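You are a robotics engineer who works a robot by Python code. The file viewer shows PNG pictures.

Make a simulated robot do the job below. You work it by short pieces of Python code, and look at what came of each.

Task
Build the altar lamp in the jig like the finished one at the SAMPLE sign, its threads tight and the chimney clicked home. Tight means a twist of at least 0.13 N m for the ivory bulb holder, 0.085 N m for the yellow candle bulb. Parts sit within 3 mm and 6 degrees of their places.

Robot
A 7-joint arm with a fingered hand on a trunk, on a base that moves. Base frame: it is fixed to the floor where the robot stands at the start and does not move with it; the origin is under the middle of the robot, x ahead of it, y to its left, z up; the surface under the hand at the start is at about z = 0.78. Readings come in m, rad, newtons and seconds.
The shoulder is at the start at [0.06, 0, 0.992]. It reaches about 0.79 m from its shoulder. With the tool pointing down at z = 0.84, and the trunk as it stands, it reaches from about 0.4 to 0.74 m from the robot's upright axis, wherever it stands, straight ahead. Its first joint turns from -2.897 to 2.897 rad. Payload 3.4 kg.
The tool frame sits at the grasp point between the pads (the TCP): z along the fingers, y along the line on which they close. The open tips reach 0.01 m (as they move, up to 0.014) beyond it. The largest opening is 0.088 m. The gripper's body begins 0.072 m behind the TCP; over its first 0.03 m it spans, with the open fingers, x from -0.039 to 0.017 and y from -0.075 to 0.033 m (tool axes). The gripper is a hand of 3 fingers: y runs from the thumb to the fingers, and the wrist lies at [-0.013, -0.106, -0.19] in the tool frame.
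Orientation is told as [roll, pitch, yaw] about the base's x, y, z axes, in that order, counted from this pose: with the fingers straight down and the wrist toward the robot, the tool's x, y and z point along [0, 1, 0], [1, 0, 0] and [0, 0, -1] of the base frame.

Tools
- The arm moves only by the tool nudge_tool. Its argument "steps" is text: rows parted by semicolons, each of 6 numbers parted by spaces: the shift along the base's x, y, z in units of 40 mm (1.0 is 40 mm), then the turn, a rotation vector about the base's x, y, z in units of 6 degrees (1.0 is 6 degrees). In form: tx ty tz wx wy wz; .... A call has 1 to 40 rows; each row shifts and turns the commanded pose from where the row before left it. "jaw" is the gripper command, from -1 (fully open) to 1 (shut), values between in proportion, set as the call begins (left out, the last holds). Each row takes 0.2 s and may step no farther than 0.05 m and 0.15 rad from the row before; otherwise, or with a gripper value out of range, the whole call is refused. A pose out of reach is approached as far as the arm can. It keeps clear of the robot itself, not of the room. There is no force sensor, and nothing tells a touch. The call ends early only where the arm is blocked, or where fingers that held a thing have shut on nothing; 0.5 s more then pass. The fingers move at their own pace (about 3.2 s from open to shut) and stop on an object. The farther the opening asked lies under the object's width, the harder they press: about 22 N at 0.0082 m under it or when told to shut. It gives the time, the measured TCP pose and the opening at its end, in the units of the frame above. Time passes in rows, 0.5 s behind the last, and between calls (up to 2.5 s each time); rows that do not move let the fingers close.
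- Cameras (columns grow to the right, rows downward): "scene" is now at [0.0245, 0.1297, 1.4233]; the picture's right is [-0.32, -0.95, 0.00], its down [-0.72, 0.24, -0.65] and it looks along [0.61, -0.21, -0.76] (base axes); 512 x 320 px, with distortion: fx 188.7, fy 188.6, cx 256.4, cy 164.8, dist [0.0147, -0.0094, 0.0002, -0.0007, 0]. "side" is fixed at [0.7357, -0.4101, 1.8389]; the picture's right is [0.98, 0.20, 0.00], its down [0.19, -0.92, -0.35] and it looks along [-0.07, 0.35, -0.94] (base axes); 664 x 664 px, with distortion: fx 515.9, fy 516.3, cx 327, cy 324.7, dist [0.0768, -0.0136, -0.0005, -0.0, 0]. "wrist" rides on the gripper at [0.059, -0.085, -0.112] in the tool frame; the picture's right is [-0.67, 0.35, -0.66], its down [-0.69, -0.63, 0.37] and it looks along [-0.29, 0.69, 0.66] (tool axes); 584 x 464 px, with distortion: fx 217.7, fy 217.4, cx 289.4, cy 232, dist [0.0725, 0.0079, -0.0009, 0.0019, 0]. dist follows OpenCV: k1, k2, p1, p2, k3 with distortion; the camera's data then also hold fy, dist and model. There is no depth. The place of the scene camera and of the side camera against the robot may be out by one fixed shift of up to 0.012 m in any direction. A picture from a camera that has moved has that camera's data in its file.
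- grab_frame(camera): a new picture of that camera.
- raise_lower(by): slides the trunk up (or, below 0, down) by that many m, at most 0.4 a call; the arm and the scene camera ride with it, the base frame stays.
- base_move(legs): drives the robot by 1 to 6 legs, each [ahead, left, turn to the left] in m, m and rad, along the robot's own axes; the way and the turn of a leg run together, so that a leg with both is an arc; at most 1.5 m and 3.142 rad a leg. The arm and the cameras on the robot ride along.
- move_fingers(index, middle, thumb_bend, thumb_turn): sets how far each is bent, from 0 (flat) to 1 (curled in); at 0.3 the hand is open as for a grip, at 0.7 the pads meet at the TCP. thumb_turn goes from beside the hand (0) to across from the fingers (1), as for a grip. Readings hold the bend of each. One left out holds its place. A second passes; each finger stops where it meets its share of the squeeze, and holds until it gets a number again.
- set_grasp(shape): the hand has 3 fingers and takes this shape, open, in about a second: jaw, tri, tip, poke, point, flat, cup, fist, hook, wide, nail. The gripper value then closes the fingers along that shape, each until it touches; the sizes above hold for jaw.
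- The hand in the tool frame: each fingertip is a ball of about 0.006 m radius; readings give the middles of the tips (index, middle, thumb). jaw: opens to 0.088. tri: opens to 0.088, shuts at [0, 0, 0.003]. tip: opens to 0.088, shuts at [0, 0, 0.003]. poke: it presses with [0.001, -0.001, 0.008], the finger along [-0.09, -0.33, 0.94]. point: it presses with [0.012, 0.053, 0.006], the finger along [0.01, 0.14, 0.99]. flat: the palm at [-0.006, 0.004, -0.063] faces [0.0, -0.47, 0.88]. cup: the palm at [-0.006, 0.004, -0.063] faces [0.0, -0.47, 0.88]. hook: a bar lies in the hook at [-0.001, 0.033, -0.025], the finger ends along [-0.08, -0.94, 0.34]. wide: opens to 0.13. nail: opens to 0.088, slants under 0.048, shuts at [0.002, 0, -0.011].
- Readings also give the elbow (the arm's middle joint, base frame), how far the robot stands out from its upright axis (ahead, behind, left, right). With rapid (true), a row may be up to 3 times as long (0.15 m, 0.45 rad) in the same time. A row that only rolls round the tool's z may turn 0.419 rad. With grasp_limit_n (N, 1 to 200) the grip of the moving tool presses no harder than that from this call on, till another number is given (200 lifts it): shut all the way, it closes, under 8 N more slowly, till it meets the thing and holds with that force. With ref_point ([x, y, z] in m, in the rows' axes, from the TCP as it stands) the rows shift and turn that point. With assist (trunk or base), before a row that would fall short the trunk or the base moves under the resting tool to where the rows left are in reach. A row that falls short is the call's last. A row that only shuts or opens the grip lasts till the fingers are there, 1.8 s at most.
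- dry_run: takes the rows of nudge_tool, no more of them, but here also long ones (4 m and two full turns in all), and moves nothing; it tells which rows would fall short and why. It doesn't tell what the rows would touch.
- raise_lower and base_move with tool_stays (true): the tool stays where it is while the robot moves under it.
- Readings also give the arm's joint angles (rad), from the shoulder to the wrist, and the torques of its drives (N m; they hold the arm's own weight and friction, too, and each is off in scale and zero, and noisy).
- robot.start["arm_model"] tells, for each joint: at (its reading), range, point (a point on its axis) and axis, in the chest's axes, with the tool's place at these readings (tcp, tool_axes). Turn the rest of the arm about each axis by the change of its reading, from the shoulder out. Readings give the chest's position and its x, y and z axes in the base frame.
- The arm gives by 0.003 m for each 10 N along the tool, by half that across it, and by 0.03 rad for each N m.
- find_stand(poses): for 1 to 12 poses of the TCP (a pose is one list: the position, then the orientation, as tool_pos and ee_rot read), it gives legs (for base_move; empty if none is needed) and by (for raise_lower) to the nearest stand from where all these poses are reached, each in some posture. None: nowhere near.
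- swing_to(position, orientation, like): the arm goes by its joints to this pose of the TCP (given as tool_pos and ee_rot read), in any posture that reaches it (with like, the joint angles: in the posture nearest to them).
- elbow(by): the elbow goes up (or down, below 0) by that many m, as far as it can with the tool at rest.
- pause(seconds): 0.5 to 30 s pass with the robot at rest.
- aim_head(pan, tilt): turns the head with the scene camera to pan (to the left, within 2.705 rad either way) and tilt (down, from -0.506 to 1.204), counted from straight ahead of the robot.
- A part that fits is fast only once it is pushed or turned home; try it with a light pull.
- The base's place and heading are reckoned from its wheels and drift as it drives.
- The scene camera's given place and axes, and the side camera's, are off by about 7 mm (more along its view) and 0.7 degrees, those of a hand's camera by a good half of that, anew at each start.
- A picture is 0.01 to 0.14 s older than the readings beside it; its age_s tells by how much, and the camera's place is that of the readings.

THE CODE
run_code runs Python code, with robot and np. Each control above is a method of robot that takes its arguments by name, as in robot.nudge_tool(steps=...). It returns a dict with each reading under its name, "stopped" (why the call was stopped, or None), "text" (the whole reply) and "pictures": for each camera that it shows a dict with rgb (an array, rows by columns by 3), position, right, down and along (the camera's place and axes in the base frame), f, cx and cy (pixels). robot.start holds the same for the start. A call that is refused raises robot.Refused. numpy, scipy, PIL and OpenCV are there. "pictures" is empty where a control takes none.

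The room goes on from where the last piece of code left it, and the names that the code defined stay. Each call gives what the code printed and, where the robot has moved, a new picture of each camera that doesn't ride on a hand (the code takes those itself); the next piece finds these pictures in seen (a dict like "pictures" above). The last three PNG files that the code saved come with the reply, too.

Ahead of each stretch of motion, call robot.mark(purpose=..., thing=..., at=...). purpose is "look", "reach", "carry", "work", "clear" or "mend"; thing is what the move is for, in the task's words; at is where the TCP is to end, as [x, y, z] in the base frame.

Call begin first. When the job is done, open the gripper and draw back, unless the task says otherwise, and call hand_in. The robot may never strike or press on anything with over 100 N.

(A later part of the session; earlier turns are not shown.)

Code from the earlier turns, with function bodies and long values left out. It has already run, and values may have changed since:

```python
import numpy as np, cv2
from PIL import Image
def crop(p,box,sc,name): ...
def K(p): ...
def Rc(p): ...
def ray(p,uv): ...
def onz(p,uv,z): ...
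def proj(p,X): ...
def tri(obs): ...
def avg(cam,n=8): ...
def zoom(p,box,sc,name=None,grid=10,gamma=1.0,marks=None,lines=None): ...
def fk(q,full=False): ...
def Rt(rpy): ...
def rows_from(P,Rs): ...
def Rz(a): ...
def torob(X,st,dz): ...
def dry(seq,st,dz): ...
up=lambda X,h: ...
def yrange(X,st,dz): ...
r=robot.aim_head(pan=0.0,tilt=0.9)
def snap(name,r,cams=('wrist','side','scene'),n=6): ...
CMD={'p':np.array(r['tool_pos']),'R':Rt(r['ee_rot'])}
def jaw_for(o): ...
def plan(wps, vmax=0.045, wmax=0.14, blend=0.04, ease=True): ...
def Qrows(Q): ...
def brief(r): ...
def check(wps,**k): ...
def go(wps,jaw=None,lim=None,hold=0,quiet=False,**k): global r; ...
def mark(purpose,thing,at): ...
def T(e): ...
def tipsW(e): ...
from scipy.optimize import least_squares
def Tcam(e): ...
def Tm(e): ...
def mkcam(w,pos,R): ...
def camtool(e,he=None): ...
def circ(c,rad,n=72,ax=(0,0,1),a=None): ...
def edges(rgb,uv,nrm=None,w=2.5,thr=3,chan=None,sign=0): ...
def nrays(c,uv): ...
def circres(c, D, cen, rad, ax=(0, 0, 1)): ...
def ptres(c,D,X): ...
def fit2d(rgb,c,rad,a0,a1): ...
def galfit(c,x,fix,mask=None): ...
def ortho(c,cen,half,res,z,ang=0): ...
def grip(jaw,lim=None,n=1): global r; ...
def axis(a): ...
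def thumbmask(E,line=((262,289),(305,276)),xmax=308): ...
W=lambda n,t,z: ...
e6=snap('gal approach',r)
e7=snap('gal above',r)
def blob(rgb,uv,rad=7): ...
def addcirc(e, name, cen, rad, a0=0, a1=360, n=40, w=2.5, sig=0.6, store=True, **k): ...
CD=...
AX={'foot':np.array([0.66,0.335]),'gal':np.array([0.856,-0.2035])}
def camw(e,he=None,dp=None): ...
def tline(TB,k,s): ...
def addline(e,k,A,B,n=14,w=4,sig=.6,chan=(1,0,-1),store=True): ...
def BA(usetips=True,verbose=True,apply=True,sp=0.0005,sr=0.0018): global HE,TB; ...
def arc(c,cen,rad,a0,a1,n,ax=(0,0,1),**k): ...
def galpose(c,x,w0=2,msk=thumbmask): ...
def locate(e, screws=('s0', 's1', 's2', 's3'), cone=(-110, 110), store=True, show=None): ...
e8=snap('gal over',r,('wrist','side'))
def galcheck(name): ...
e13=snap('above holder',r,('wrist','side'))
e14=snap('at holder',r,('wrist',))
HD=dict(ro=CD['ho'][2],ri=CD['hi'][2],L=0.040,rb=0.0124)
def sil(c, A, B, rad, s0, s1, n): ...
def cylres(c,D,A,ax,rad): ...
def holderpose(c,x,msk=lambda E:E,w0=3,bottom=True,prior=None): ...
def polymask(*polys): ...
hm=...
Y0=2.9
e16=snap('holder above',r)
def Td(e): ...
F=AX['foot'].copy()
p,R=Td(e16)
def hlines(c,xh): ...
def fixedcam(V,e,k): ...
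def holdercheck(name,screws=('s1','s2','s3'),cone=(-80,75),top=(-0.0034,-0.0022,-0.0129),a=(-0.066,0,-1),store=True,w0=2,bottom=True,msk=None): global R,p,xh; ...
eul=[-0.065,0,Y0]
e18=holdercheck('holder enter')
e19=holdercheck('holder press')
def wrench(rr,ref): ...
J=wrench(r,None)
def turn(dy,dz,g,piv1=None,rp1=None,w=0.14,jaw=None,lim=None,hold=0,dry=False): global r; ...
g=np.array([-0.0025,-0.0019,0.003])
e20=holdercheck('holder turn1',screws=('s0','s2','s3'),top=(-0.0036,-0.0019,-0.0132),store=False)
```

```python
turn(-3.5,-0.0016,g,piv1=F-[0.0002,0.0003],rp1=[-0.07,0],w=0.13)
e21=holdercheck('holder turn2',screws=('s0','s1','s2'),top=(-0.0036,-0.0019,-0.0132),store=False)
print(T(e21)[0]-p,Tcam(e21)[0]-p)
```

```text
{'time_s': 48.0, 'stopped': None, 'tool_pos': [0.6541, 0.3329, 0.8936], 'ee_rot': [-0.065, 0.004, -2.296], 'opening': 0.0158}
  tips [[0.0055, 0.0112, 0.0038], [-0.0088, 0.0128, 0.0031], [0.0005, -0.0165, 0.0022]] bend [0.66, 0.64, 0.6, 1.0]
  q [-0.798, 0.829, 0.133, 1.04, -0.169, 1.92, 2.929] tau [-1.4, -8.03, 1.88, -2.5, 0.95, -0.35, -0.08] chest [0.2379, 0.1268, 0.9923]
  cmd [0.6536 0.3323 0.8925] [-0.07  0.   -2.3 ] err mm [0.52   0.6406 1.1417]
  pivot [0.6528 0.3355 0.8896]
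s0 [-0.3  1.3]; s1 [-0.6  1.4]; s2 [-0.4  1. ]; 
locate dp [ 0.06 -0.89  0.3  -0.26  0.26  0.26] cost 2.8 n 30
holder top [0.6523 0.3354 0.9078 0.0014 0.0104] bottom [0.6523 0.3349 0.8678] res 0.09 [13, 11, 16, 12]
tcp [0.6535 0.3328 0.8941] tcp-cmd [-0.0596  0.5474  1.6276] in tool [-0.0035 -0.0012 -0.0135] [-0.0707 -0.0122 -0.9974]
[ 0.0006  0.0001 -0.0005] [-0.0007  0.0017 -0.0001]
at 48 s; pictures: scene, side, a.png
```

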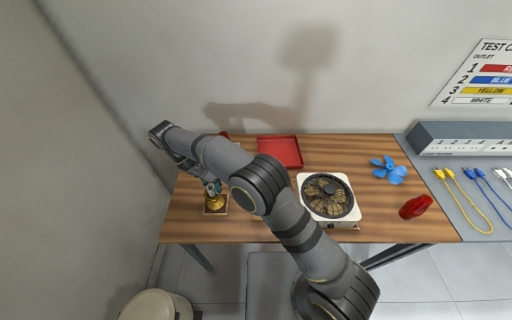

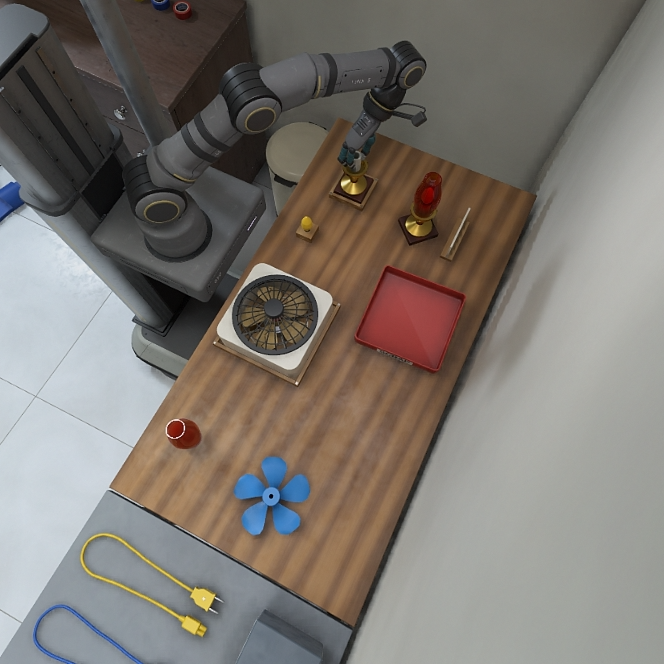

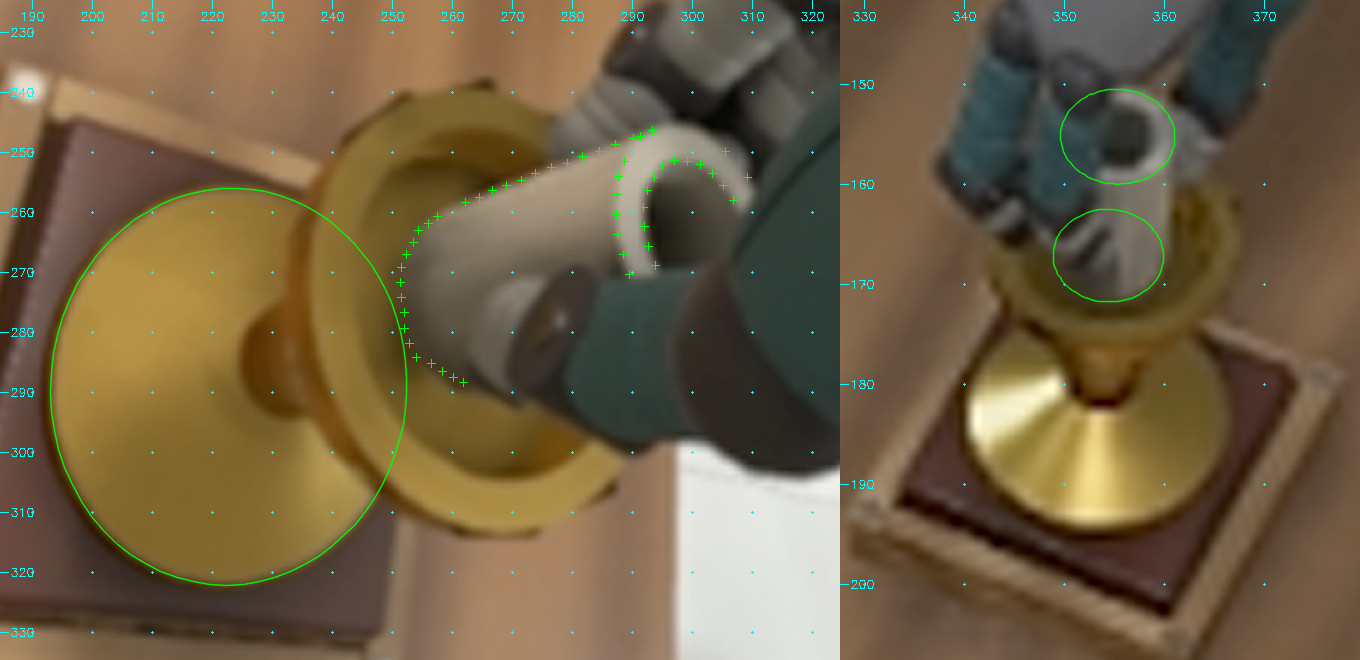

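```python
SA=AX['sample'];dzs=CD['cone'][1]-CD['scone'][1];print(dzs)
def enh(c,box,sc,lines=None,lo=40,hi=170,ch=0):
    q=dict(c);g=np.clip((c['rgb'][...,ch].astype(float)-lo)/(hi-lo),0,1)*255;q['rgb']=np.repeat(g[...,None],3,2).astype(np.uint8)
    return zoom(q,box,sc,lines=lines)
c=camw(e13);c7=camw(e7);c6=camw(e6);c8=camw(e8)
L=lambda c:[proj(c,circ(np.r_[SA,0.8737-dzs],0.0284)),proj(c,circ(np.r_[SA,0.9037-dzs],0.0125))]
Image.fromarray(np.hstack([enh(c,(360,310,490,420),5,lo=10,hi=130),enh(c,(360,310,490,420),5,L(c),lo=10,hi=130)])).save('a.png')
Image.fromarray(np.vstack([np.hstack([enh(c7,(340,280,440,350),7,lo=30,hi=150),enh(c7,(340,280,440,350),7,L(c7),lo=30,hi=150)]),np.hstack([enh(c6,(275,150,375,220),7,lo=30,hi=150),enh(c6,(275,150,375,220),7,L(c6),lo=30,hi=150)])])).save('b.png')
def relz(e,cone=(-80,75),z0=None,msk=None):
    # holder's top height, from the cone and the holder's rings on one upright axis
    c=camw(e);x=np.r_[e['xh'][:2],e['xh'][2] if z0 is None else z0,0];m=msk or hm
    for w in (2.5,1.3):
        Dc=nrays(c,arc(c,np.r_[x[:2],CD['cone'][1]+x[3]],CD['cone'][2],*cone,30,w=w,chan=(1,1,-1),sign=-1,thr=15))
        Di=nrays(c,m(arc(c,x[:3]+[0,0,x[3]],HD['ri'],0,350,36,w=w,chan=(1,1,1),sign=1,thr=10)))
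        s=least_squares(lambda x:np.r_[circres(c,Dc,np.r_[x[:2],CD['cone'][1]+x[3]],CD['cone'][2]),circres(c,Di,x[:3]+[0,0,x[3]],HD['ri']),x[3]/0.001],x,x_scale=1e-3,loss='cauchy',f_scale=.3);x=s.x
    return x
for e in (e19,e20,e21): print(e['name'],relz(e)*1000)
```

```text
0.010709440093788158
holder press [652.9508 335.6986 909.3627  -0.0052]
holder turn1 [653.0976 335.7175 908.9877   0.0534]
holder turn2 [652.9004 335.629  908.3824  -0.0147]
at 48 s; pictures: a.png, b.png
```

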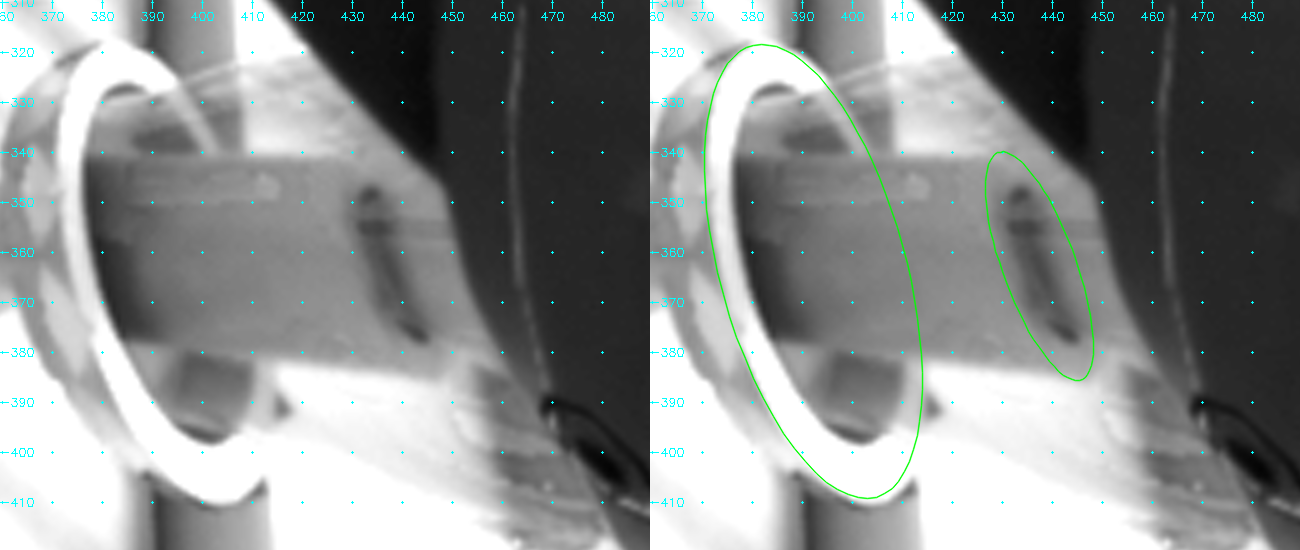

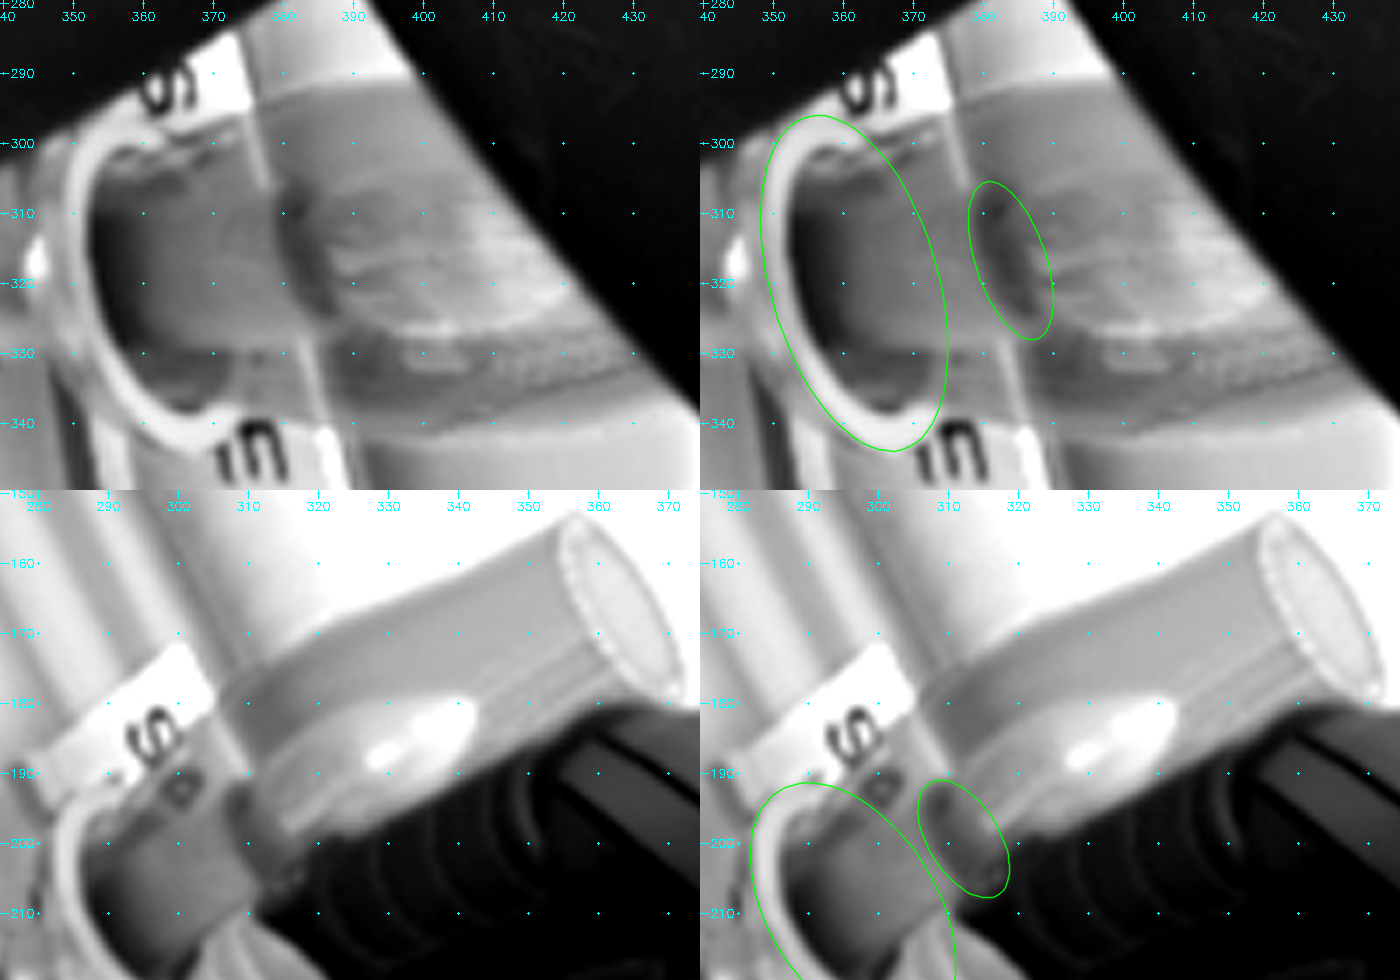

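```python
mark('work','ivory bulb holder',np.r_[F,0.893])
grip(jaw_for(0.040))
hm2=polymask([(256,292),(275,278),(298,275),(304,266),(311,254),(340,250),(340,330),(256,330)])
e22=holdercheck('holder rel1',screws=('s0','s1','s2'),top=(-0.0036,-0.0019,-0.0155),store=False,msk=hm2,w0=3)
print(relz(e22,msk=hm2)*1000)
```

```text
{'time_s': 49.4, 'stopped': None, 'tool_pos': [0.653, 0.3331, 0.8909], 'ee_rot': [-0.067, 0.002, -2.297], 'opening': 0.0396}
  tips [[0.0049, 0.0264, 0.0025], [-0.0088, 0.0256, 0.0042], [0.0004, -0.0266, 0.0024]] bend [0.52, 0.52, 0.53, 1.0]
  q [-0.798, 0.833, 0.133, 1.045, -0.166, 1.911, 2.93] tau [0.06, -12.14, 0.94, -4.29, -0.07, 0.48, 0.04] chest [0.2383, 0.1281, 0.9905]
  cmd [0.6536 0.3323 0.8925] [-0.07  0.   -2.3 ] err mm [-0.58    0.8406 -1.5583]
s0 [ 0.2 -0. ]; s1 [ 0.  -0.1]; s2 [ 0.1 -0.3]; 
locate dp [ 0.28  0.12 -0.32  0.13  0.25  0.2 ] cost 2.2 n 30
holder top [ 0.653   0.3356  0.9086 -0.0017  0.0065] bottom [0.6531 0.3353 0.8686] res 0.16 [15, 21, 12, 12]
tcp [0.6527 0.3343 0.8907] tcp-cmd [-0.8664  2.0038 -1.7583] in tool [-0.0018 -0.0012 -0.0178] [-0.0722 -0.0065 -0.9974]
[652.928  335.6812 908.5512   0.0096]
at 49 s; pictures: scene, side, a.png
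```

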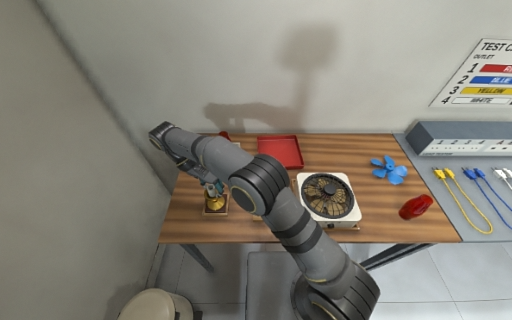

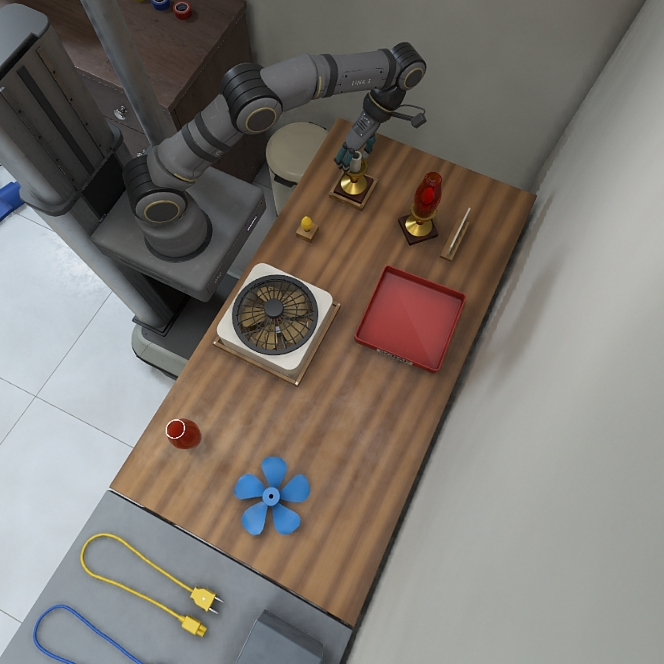

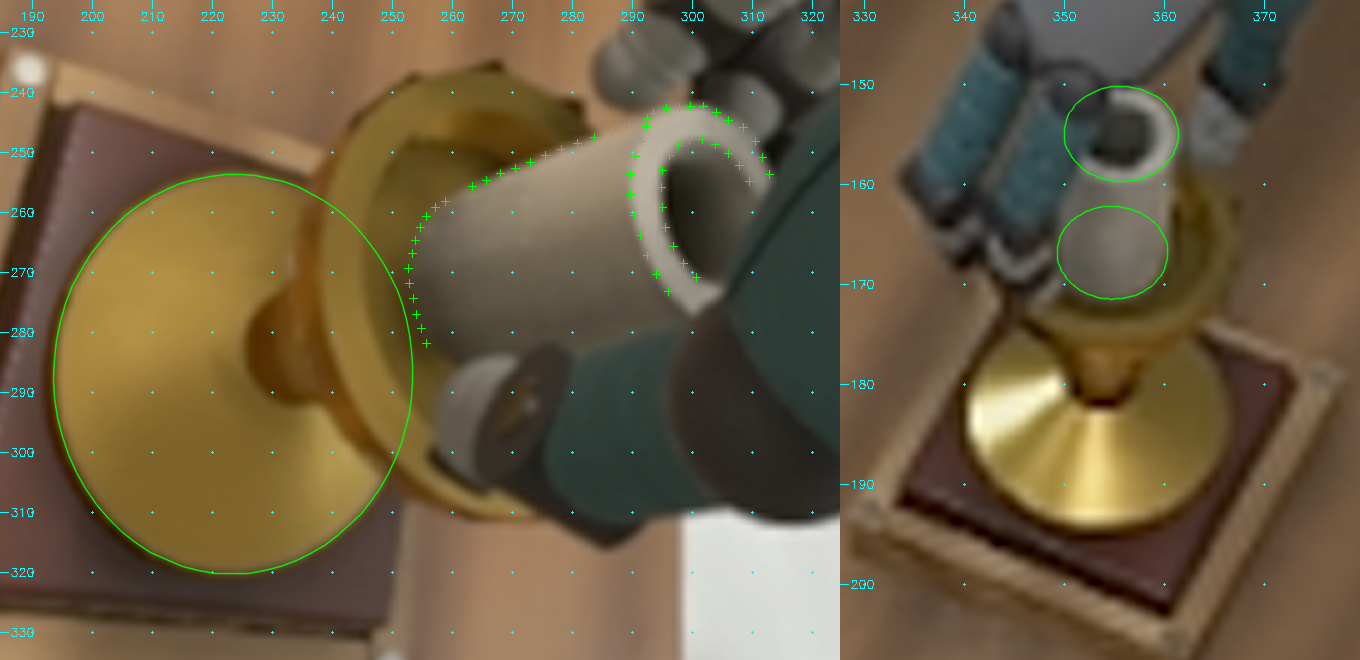

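```python
SIGT=np.array([0.2,0.25,0.2,0.2,0.05,0.05,0.035])
def wr(ra,rb,pt):
    # wrench that the hand puts on the world, from reading ra against the unloaded rb, about point pt
    q=ra['joint angles'];pp,Rr,P,A=fk(q,True);Ch=np.array(ra['chest axes']).T
    off=Ch.T@(np.array(pt)-np.array(ra['tool_pos']))
    J=np.vstack([Ch@np.cross(A,pp+off-P).T,Ch@A.T])
    dt=np.array(ra['joint torques'])-np.array(rb['joint torques'])
    M=np.vstack([J.T/SIGT[:,None],np.diag([1/20,1/20,1/30,1/.1,1/.1,1/1.])]);y=np.r_[dt/SIGT,np.zeros(6)]
    w=np.linalg.lstsq(M,y,rcond=None)[0];print('wrench',w.round(2),'sd',np.sqrt(np.diag(np.linalg.inv(M.T@M))).round(2),'res',(M@w-y)[:7].round(1));return w
wr(e21['r'],e22['r'],np.r_[F,0.89]);wr(e19['r'],e18['r'],np.r_[F,0.89])
ims=[enh(e['wrist'],(240,240,315,300),6,lo=lo,hi=hi,ch=2) for e,lo,hi in ((e13,50,130),(e14,50,130),(e16,70,150),(e19,50,140),(e20,60,160),(e22,30,130))]
Image.fromarray(np.vstack([np.hstack(ims[:3]),np.hstack(ims[3:])])).save('a.png')
```

```text
wrench [-2.34  2.72 -9.02  0.02  0.06 -0.1 ] sd [0.5  0.42 0.41 0.08 0.09 0.05] res [ 0.3 -0.9  1.2  1.1 -0.3 -0.2  0.2]
wrench [-0.15  0.04 -2.48 -0.03  0.01 -0.01] sd [0.51 0.37 0.45 0.07 0.09 0.06] res [ 0.9  0.4  1.1  0.5 -0.1 -0.1  0. ]
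at 49 s; pictures: a.png
```

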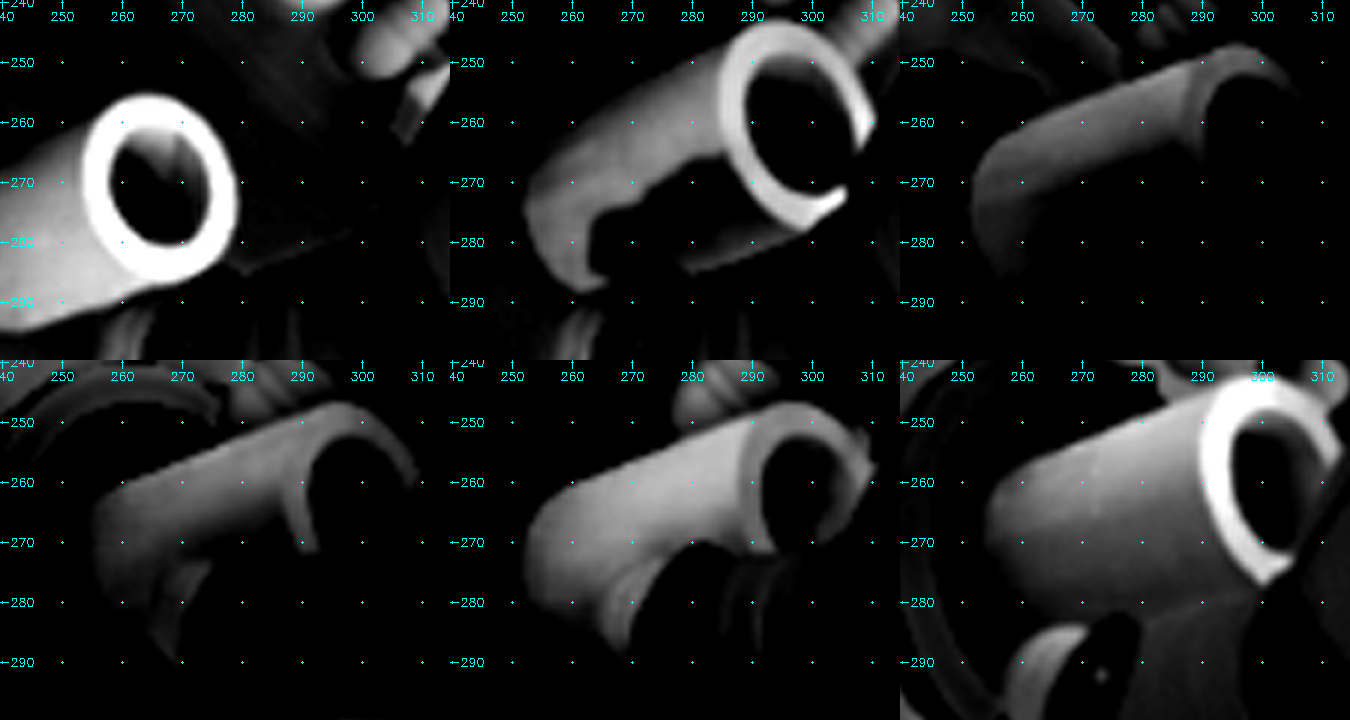

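```python
def wind(y1,z1,g,off1=(0,0),w=0.25,jaw=None,dry=False):
    global r
    p0=CMD['p'].copy();e0=CMD['e'].copy();p1=np.r_[F+np.array(off1),z1]-np.r_[(Rt([0,0,y1])@g)[:2],0];pc=np.r_[F,z1]
    Q=[np.r_[p0,e0],np.r_[(p0+pc)/2,e0[:2]/2,e0[2]+0.07],np.r_[pc,0,0,e0[2]+0.2]]
    n=int(np.ceil((y1-0.2-Q[-1][5])/w))
    for y in np.linspace(Q[-1][5],y1-0.2,n+1)[1:]: Q.append(np.r_[pc,0,0,y])
    Q+=[np.r_[(pc+p1)/2,0,0,y1-0.06],np.r_[p1,0,0,y1]];Q=np.array(Q)
    st=Qrows(Q);d=robot.dry_run(steps=st)
    if dry: print(y1,len(Q),d['text'].split('\n')[0]);return
    if 'would fall short' in d: raise Exception(d['text'])
    r=robot.nudge_tool(steps=st,**({} if jaw is None else {'jaw':jaw}))
    CMD['p']=Q[-1,:3].copy();CMD['e']=Q[-1,3:].copy();CMD['R']=Rt(Q[-1,3:]);brief(r)
g=np.array([-0.0018,-0.0019,0.003])
for y in (3.3,3.6,3.8,4.0): wind(y,0.8935,g,dry=True)
wind(3.5,0.8935,g,off1=(0.0005,-0.0015),jaw=jaw_for(0.046))
e23=holdercheck('holder open2',screws=('s1','s2','s3'),top=(-0.0018,-0.0019,-0.016),a=(0,0,-1),store=False,msk=hm2,w0=3)
print(relz(e23,msk=hm2)*1000)
```

```text
3.3 26 every row is in reach
3.6 27 every row is in reach
3.8 28 every row is in reach
4.0 29 every row is in reach
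{'time_s': 55.2, 'stopped': None, 'tool_pos': [0.651, 0.3318, 0.891], 'ee_rot': [0.0, -0.004, -2.785], 'opening': 0.0449}
  tips [[0.0048, 0.0291, 0.0033], [-0.0091, 0.0283, 0.005], [0.0002, -0.0299, 0.0019]] bend [0.49, 0.49, 0.5, 1.0]
  q [-0.407, 0.983, 0.798, 1.014, -0.361, 1.951, -2.656] tau [0.61, -12.11, 3.04, -3.22, 0.1, 0.39, 0.02] chest [0.2384, 0.128, 0.991]
  cmd [0.6524 0.3319 0.8935] [0.  0.  3.5] err mm [-1.3819 -0.1256 -2.5   ]
s1 [ 0.5 -1.2]; s2 [ 0.8 -0.9]; 
locate dp [ 1.05  0.51 -0.06  0.06 -0.15 -0.17] cost 2.8 n 30
holder top [0.653  0.3354 0.9083 0.0017 0.0064] bottom [0.653  0.3352 0.8683] res 0.1 [15, 15, 13, 11]
tcp [0.6518 0.3334 0.8908] tcp-cmd [-0.5417  1.4354 -2.6559] in tool [-0.0015 -0.0018 -0.0174] [-0.0049 -0.0003 -1.    ]
[652.8837 335.5188 908.1085   0.0025]
at 55 s; pictures: scene, side, a.png
```

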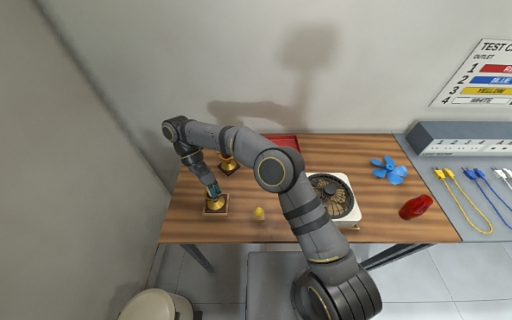

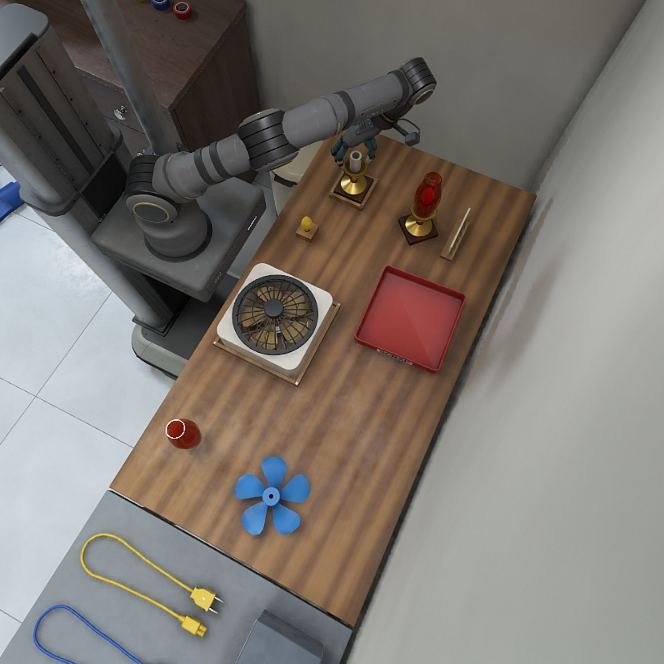

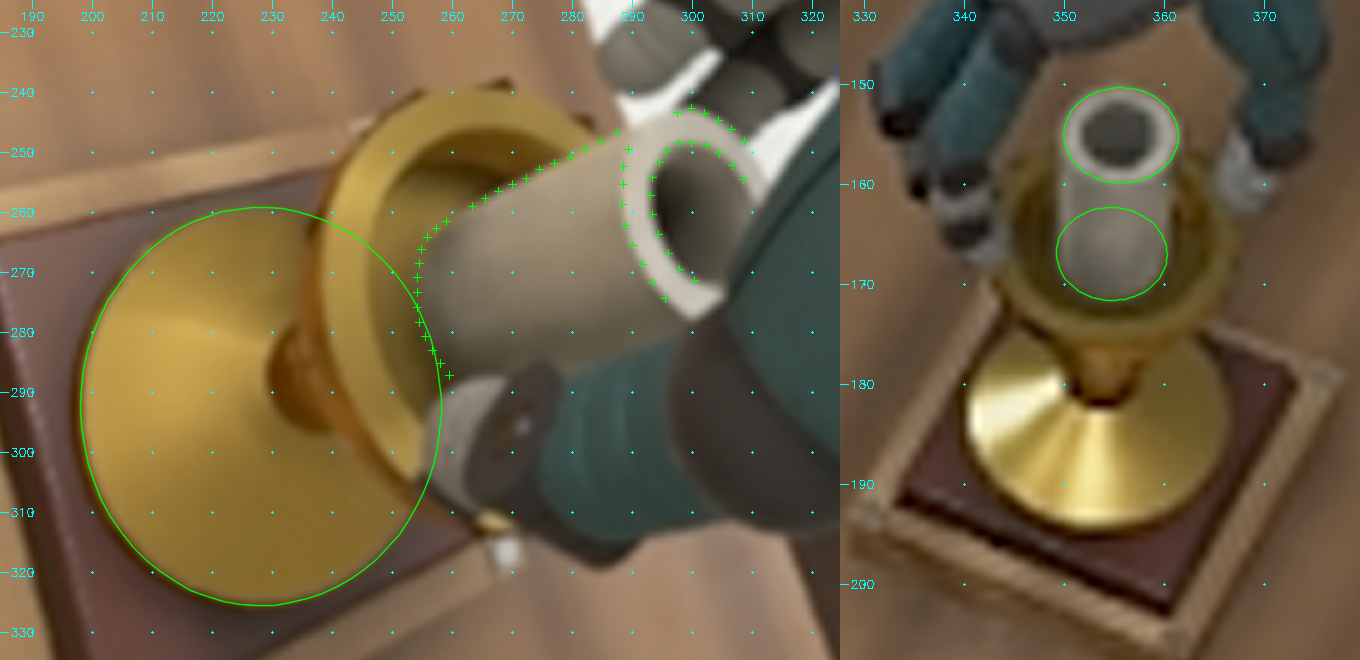

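```python
grip(1,15)
e24=holdercheck('holder grip2',screws=('s1','s2'),top=(-0.0015,-0.0018,-0.0174),a=(0,0,-1),store=False)
turn(-5.8,-0.002,g,piv1=F+[0.0005,-0.0012],w=0.145)
e25=holdercheck('holder turn3',screws=('s0','s1','s2'),top=(-0.0015,-0.0018,-0.0174),a=(0,0,-1),store=False)
print(relz(e24)*1000,relz(e25)*1000);wr(e25['r'],e22['r'],np.r_[F,0.89]);wr(e24['r'],e23['r'],np.r_[F,0.89])
```

```text
{'time_s': 57.4, 'stopped': None, 'tool_pos': [0.6512, 0.3317, 0.8911], 'ee_rot': [0.0, -0.002, -2.785], 'opening': 0.0163}
  tips [[0.0066, 0.0117, 0.0025], [-0.009, 0.0124, 0.0043], [0.0015, -0.0172, 0.0029]] bend [0.64, 0.63, 0.6, 1.0]
  q [-0.405, 0.981, 0.798, 1.014, -0.361, 1.951, -2.655] tau [-0.12, -11.57, 3.22, -3.26, 0.26, 0.46, 0.09] chest [0.2384, 0.1279, 0.991]
  cmd [0.6524 0.3319 0.8935] [0.  0.  3.5] err mm [-1.1819 -0.2256 -2.4   ]
s1 [ 0.5 -1. ]; s2 [ 0.7 -0.8]; 
locate dp [ 0.98  0.43 -0.16  0.07 -0.12 -0.16] cost 2.5 n 30
holder top [0.6527 0.3354 0.9081 0.0056 0.0071] bottom [0.6525 0.3351 0.8681] res 0.11 [14, 11, 13, 12]
tcp [0.652  0.3332 0.8909] tcp-cmd [-0.4063  1.2631 -2.6374] in tool [-0.0018 -0.0014 -0.0172] [-0.004  -0.0055 -1.    ]
Traceback (most recent call last):
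  File "code45", line 4, in <module>
    turn(-5.8,-0.002,g,piv1=F+[0.0005,-0.0012],w=0.145)
    ~~~~^^^^^^^^^^^^^^^^^^^^^^^^^^^^^^^^^^^^^^^^^^^^^^^
  File "code39", line 16, in turn
    st=Qrows(Q);d=robot.dry_run(steps=st)
                  ~~~~~~~~~~~~~^^^^^^^^^^
Refused: the rows must be a list of 1 to 40 entries
at 57 s; pictures: scene, side, a.png
```

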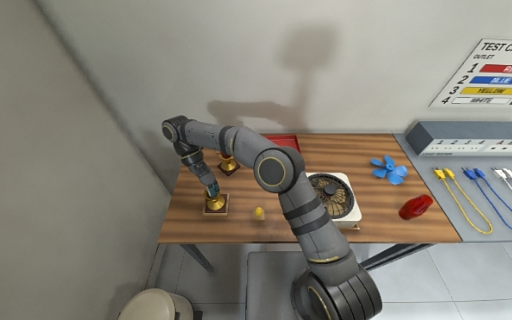

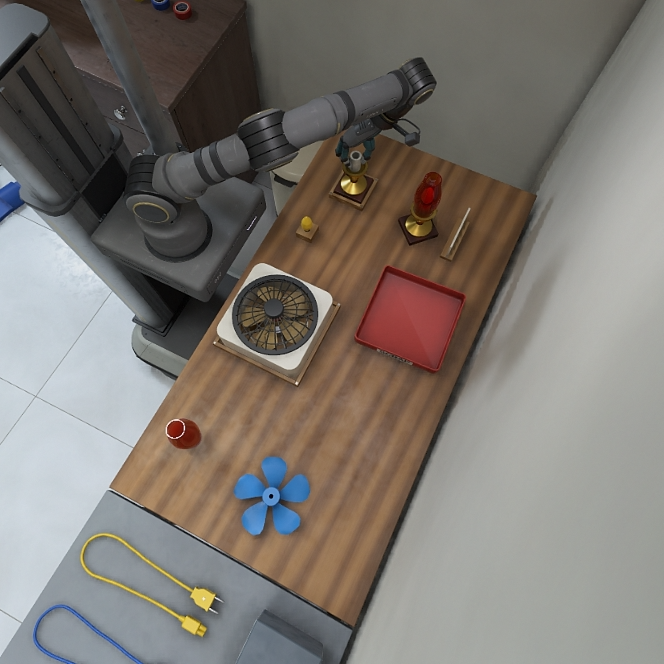

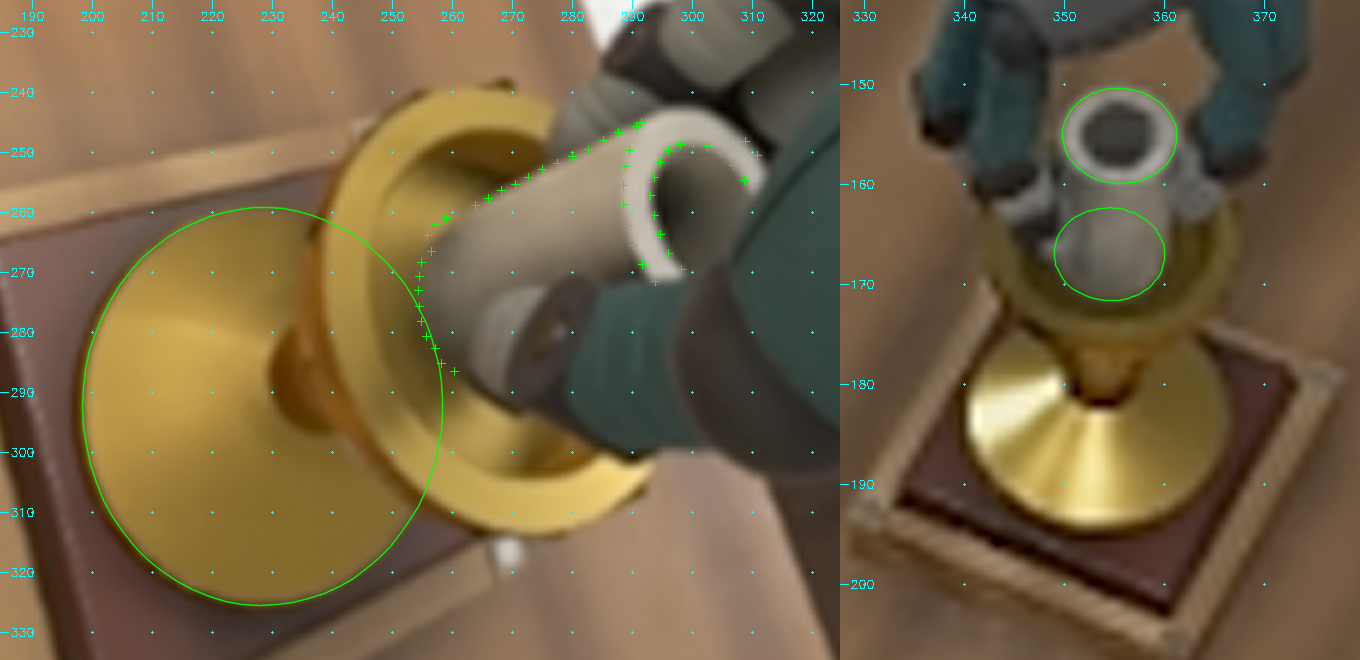

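```python
def turn(dy,dz,g,piv1=None,rp1=None,w=0.1495,jaw=None,lim=None,hold=0,dry=False,bump=(0,0,0)):
    global r
    e0=CMD['e'].copy();piv0=CMD['p']+Rt(e0)@g
    piv1=piv0+[0,0,dz] if piv1 is None else np.r_[piv1[:2],piv0[2]+dz]
    e1_=e0+[0,0,dy]
    if rp1 is not None: e1_[:2]=rp1
    n=max(1,int(np.ceil(abs(dy)/w)))
    while True:
        v=np.ones(n)
        if n>=3: v[0]=v[-1]=.5
        if abs(dy)/v.sum()<=w: break
        n+=1
    s=np.r_[0,np.cumsum(v)]/v.sum();s=np.r_[s,np.ones(hold)]
    Q=np.array([np.r_[piv0+(piv1-piv0)*t+np.array(bump)*np.sin(np.pi*t)**2-Rt(e0+(e1_-e0)*t)@g,e0+(e1_-e0)*t] for t in s])
    st=Qrows(Q);d=robot.dry_run(steps=st)
    if dry: print(n,d['text'].split('\n')[0]);return
    if 'would fall short' in d: raise Exception(d['text'])
    kw={}
    if jaw is not None: kw['jaw']=jaw
    if lim is not None: kw['grasp_limit_n']=lim
    r=robot.nudge_tool(steps=st,**kw)
    CMD['p']=Q[-1,:3].copy();CMD['e']=Q[-1,3:].copy();CMD['R']=Rt(Q[-1,3:]);brief(r);print('  pivot',piv1)
BUMP=(-0.0007,0.001,-0.0015)
turn(-5.8,-0.0022,g,piv1=F+[0.0005,-0.0012],bump=BUMP)
e25=holdercheck('holder turn3',screws=('s0','s1','s2'),top=(-0.0015,-0.0018,-0.0174),a=(0,0,-1),store=False)
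print(relz(e24)*1000,relz(e25)*1000);wr(e25['r'],e22['r'],np.r_[F,0.89]);wr(e24['r'],e23['r'],np.r_[F,0.89])
```

```text
{'time_s': 66.0, 'stopped': None, 'tool_pos': [0.6535, 0.332, 0.8886], 'ee_rot': [-0.002, 0.0, -2.3], 'opening': 0.0159}
  tips [[0.005, 0.0115, 0.0029], [-0.0104, 0.0126, 0.0038], [0.001, -0.0172, 0.0015]] bend [0.65, 0.63, 0.6, 1.0]
  q [-0.883, 0.819, 0.017, 1.07, -0.14, 1.887, 2.937] tau [-0.14, -11.74, 1.1, -4.56, 0.39, 0.76, 0.04] chest [0.2385, 0.128, 0.991]
  cmd [0.6536 0.332  0.8913] [ 0.   0.  -2.3] err mm [-0.1061  0.0384 -2.7   ]
  pivot [0.6535 0.3346 0.8883]
s0 [-1.   0.1]; s1 [-1.5  0.2]; s2 [-1.3 -0. ]; 
locate dp [-0.31  0.16  0.43  0.18  0.62  0.18] cost 4.6 n 30
holder top [ 0.6539  0.336   0.9083 -0.0057  0.0014] bottom [0.6541 0.336  0.8683] res 0.13 [13, 11, 14, 12]
tcp [0.6532 0.3331 0.8896] tcp-cmd [-0.373   1.0933 -1.7196] in tool [-0.0016 -0.0026 -0.0187] [-0.0069  0.003  -1.    ]
[652.8522 335.5323 908.0992  -0.0114] [652.8621 335.72   907.3346   0.0128]
wrench [-1.24  0.53  0.39  0.07  0.14 -0.18] sd [0.5  0.43 0.41 0.08 0.09 0.05] res [-0.4 -1.7  1.1  2.2 -0.6 -0.5  0.5]
wrench [-1.03  0.73 -0.28 -0.11 -0.   -0.04] sd [0.53 0.41 0.43 0.07 0.09 0.05] res [ 1.4 -1.3  0.1  1.7  0.3 -0.4 -0.2]
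at 66 s; pictures: scene, side, a.png
```

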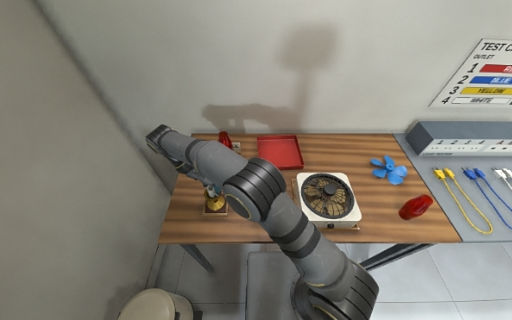

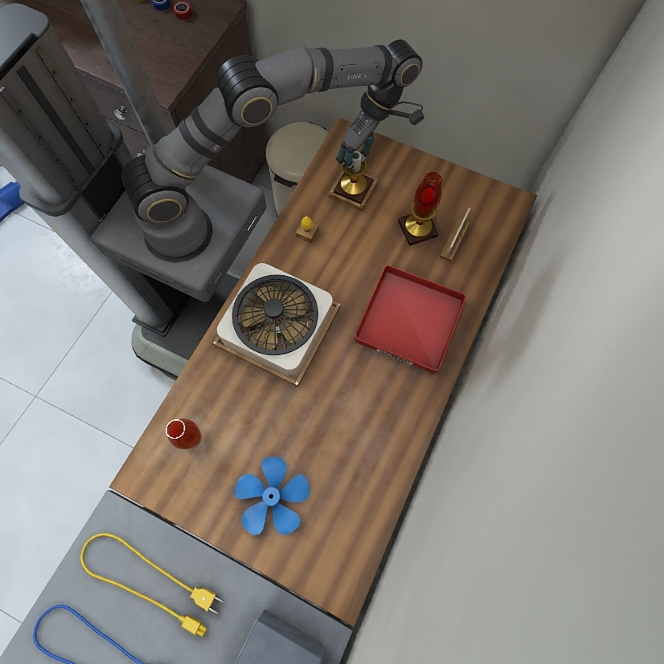

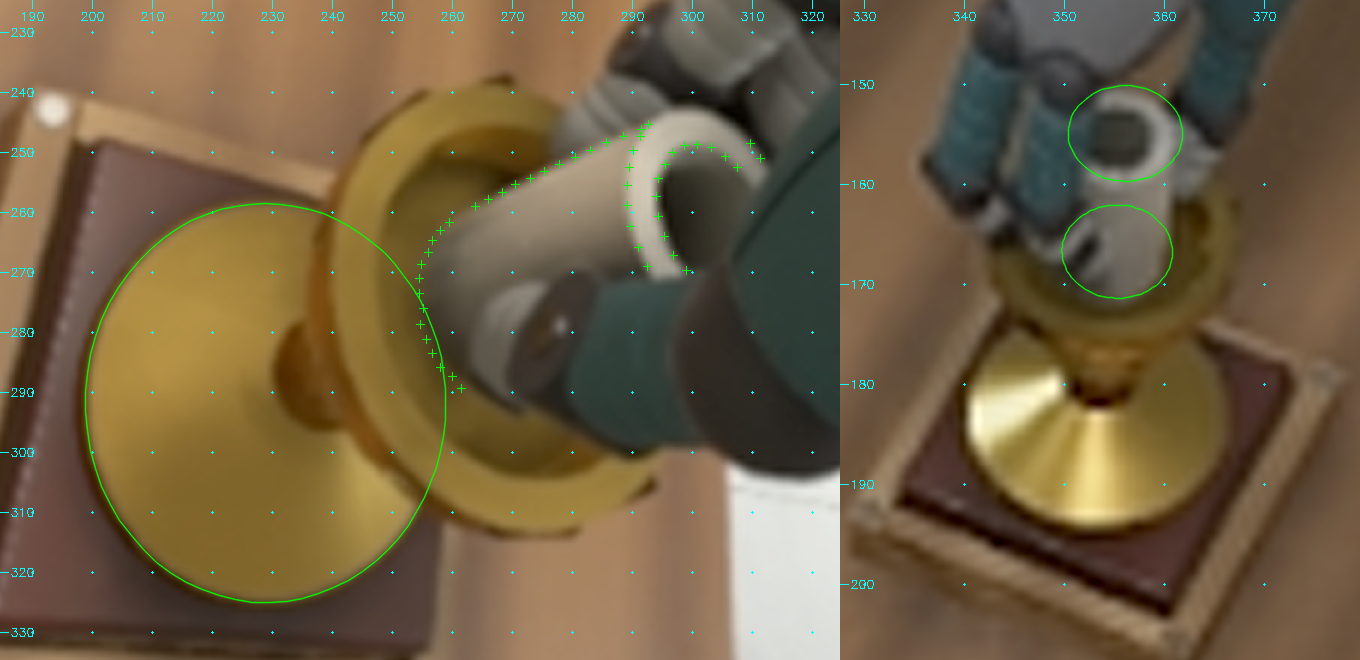

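```python
def hz(name,top,msk,cone=(-80,75),n=5):
    e=snap(name,r,('wrist','side'),n=n);e['xh']=np.r_[F,top,0,0]
    x=relz(e,cone=cone,msk=msk);e['xh'][:3]=x[:3];x=relz(e,cone=cone,msk=msk);p,R=Tm(e)
    print(name,'top',x[:3]*1000,'in tool',R.T@(x[:3]-p)*1000);e['top']=x[2];return e
def stroke(top,lim=15,dy=-5.8,dz=-0.002,pre=None):
    rh=r
    grip(jaw_for(0.040));ea=hz('rel',top,hm2);wr(rh,r,np.r_[F,0.89])
    wind(3.5,0.8935,g,off1=(0.0005,-0.0013),jaw=jaw_for(0.046));eb=hz('open',top,hm2)
    grip(1,lim);ec=hz('grip',top,hm)
    turn(dy,dz,g,piv1=F+[0.0005,-0.0012],bump=BUMP);ed=hz('turned',top-0.001,hm)
    Image.fromarray(np.hstack([zoom(e['wrist'],(185,225,325,335),5,gamma=.8) for e in (ec,ed)])).save('a.png')
    return ea,eb,ec,ed
S3=stroke(0.9073)
```

```text
{'time_s': 67.4, 'stopped': None, 'tool_pos': [0.6535, 0.3327, 0.8907], 'ee_rot': [-0.002, 0.0, -2.3], 'opening': 0.0394}
  tips [[0.0051, 0.0257, 0.003], [-0.0093, 0.0261, 0.003], [-0.0004, -0.0263, 0.0037]] bend [0.52, 0.52, 0.52, 1.0]
  q [-0.883, 0.819, 0.017, 1.07, -0.14, 1.887, 2.939] tau [0.23, -11.98, 0.35, -4.31, -0.11, 0.5, 0.04] chest [0.2383, 0.1281, 0.991]
  cmd [0.6536 0.332  0.8913] [ 0.   0.  -2.3] err mm [-0.1061  0.7384 -0.6   ]
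rel top [653.4676 335.5523 907.3741] in tool [ -1.3022  -1.7042 -17.0624]
wrench [-1.53  1.1   0.54  0.04  0.1  -0.15] sd [0.5  0.43 0.41 0.08 0.09 0.05] res [-1.1 -1.4 -0.8  1.7 -0.1 -0.4  0.2]
{'time_s': 74.0, 'stopped': None, 'tool_pos': [0.6528, 0.3317, 0.892], 'ee_rot': [0.001, 0.001, -2.788], 'opening': 0.0452}
  tips [[0.0049, 0.0278, 0.0035], [-0.0091, 0.0291, 0.0029], [-0.0006, -0.0303, 0.0022]] bend [0.5, 0.49, 0.49, 1.0]
  q [-0.452, 0.946, 0.689, 1.014, -0.29, 1.934, -2.697] tau [0.16, -12.25, 2.76, -3.58, 0.21, 0.54, 0.04] chest [0.2373, 0.1279, 0.9929]
  cmd [0.6524 0.3321 0.8935] [0.  0.  3.5] err mm [ 0.4181 -0.4256 -1.5   ]
open top [652.7553 334.9445 906.8137] in tool [ -1.2321  -1.0964 -15.0188]
{'time_s': 76.3, 'stopped': None, 'tool_pos': [0.6529, 0.3321, 0.8941], 'ee_rot': [0.001, 0.002, -2.79], 'opening': 0.0186}
  tips [[0.0053, 0.0129, 0.0031], [-0.0097, 0.0142, 0.0026], [0.0013, -0.0174, 0.0027]] bend [0.64, 0.63, 0.6, 1.0]
  q [-0.45, 0.946, 0.689, 1.014, -0.29, 1.936, -2.697] tau [-0.65, -12.05, 3.47, -3.13, 0.62, 0.14, -0.06] chest [0.2374, 0.1276, 0.9929]
  cmd [0.6524 0.3321 0.8935] [0.  0.  3.5] err mm [ 0.5181 -0.0256  0.6   ]
grip top [652.4218 334.4429 907.6986] in tool [ -2.0648  -0.6909 -14.2175]
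{'time_s': 84.8, 'stopped': None, 'tool_pos': [0.653, 0.3325, 0.8917], 'ee_rot': [0.004, 0.006, -2.303], 'opening': 0.0168}
  tips [[0.0064, 0.0114, 0.0028], [-0.0097, 0.0142, 0.0026], [0.0024, -0.0159, 0.0021]] bend [0.66, 0.63, 0.61, 1.0]
  q [-0.913, 0.812, -0.033, 1.077, -0.112, 1.88, 2.925] tau [-0.4, -10.13, 0.81, -3.5, 0.56, 0.7, 0.03] chest [0.2374, 0.1278, 0.9929]
  cmd [0.6536 0.332  0.8915] [ 0.   0.  -2.3] err mm [-0.6061  0.5384  0.2   ]
  pivot [0.6535 0.3346 0.8885]
turned top [651.7659 334.6755 906.7598] in tool [ -1.7255  -1.2944 -14.8965]
at 85 s; pictures: scene, side, a.png
```

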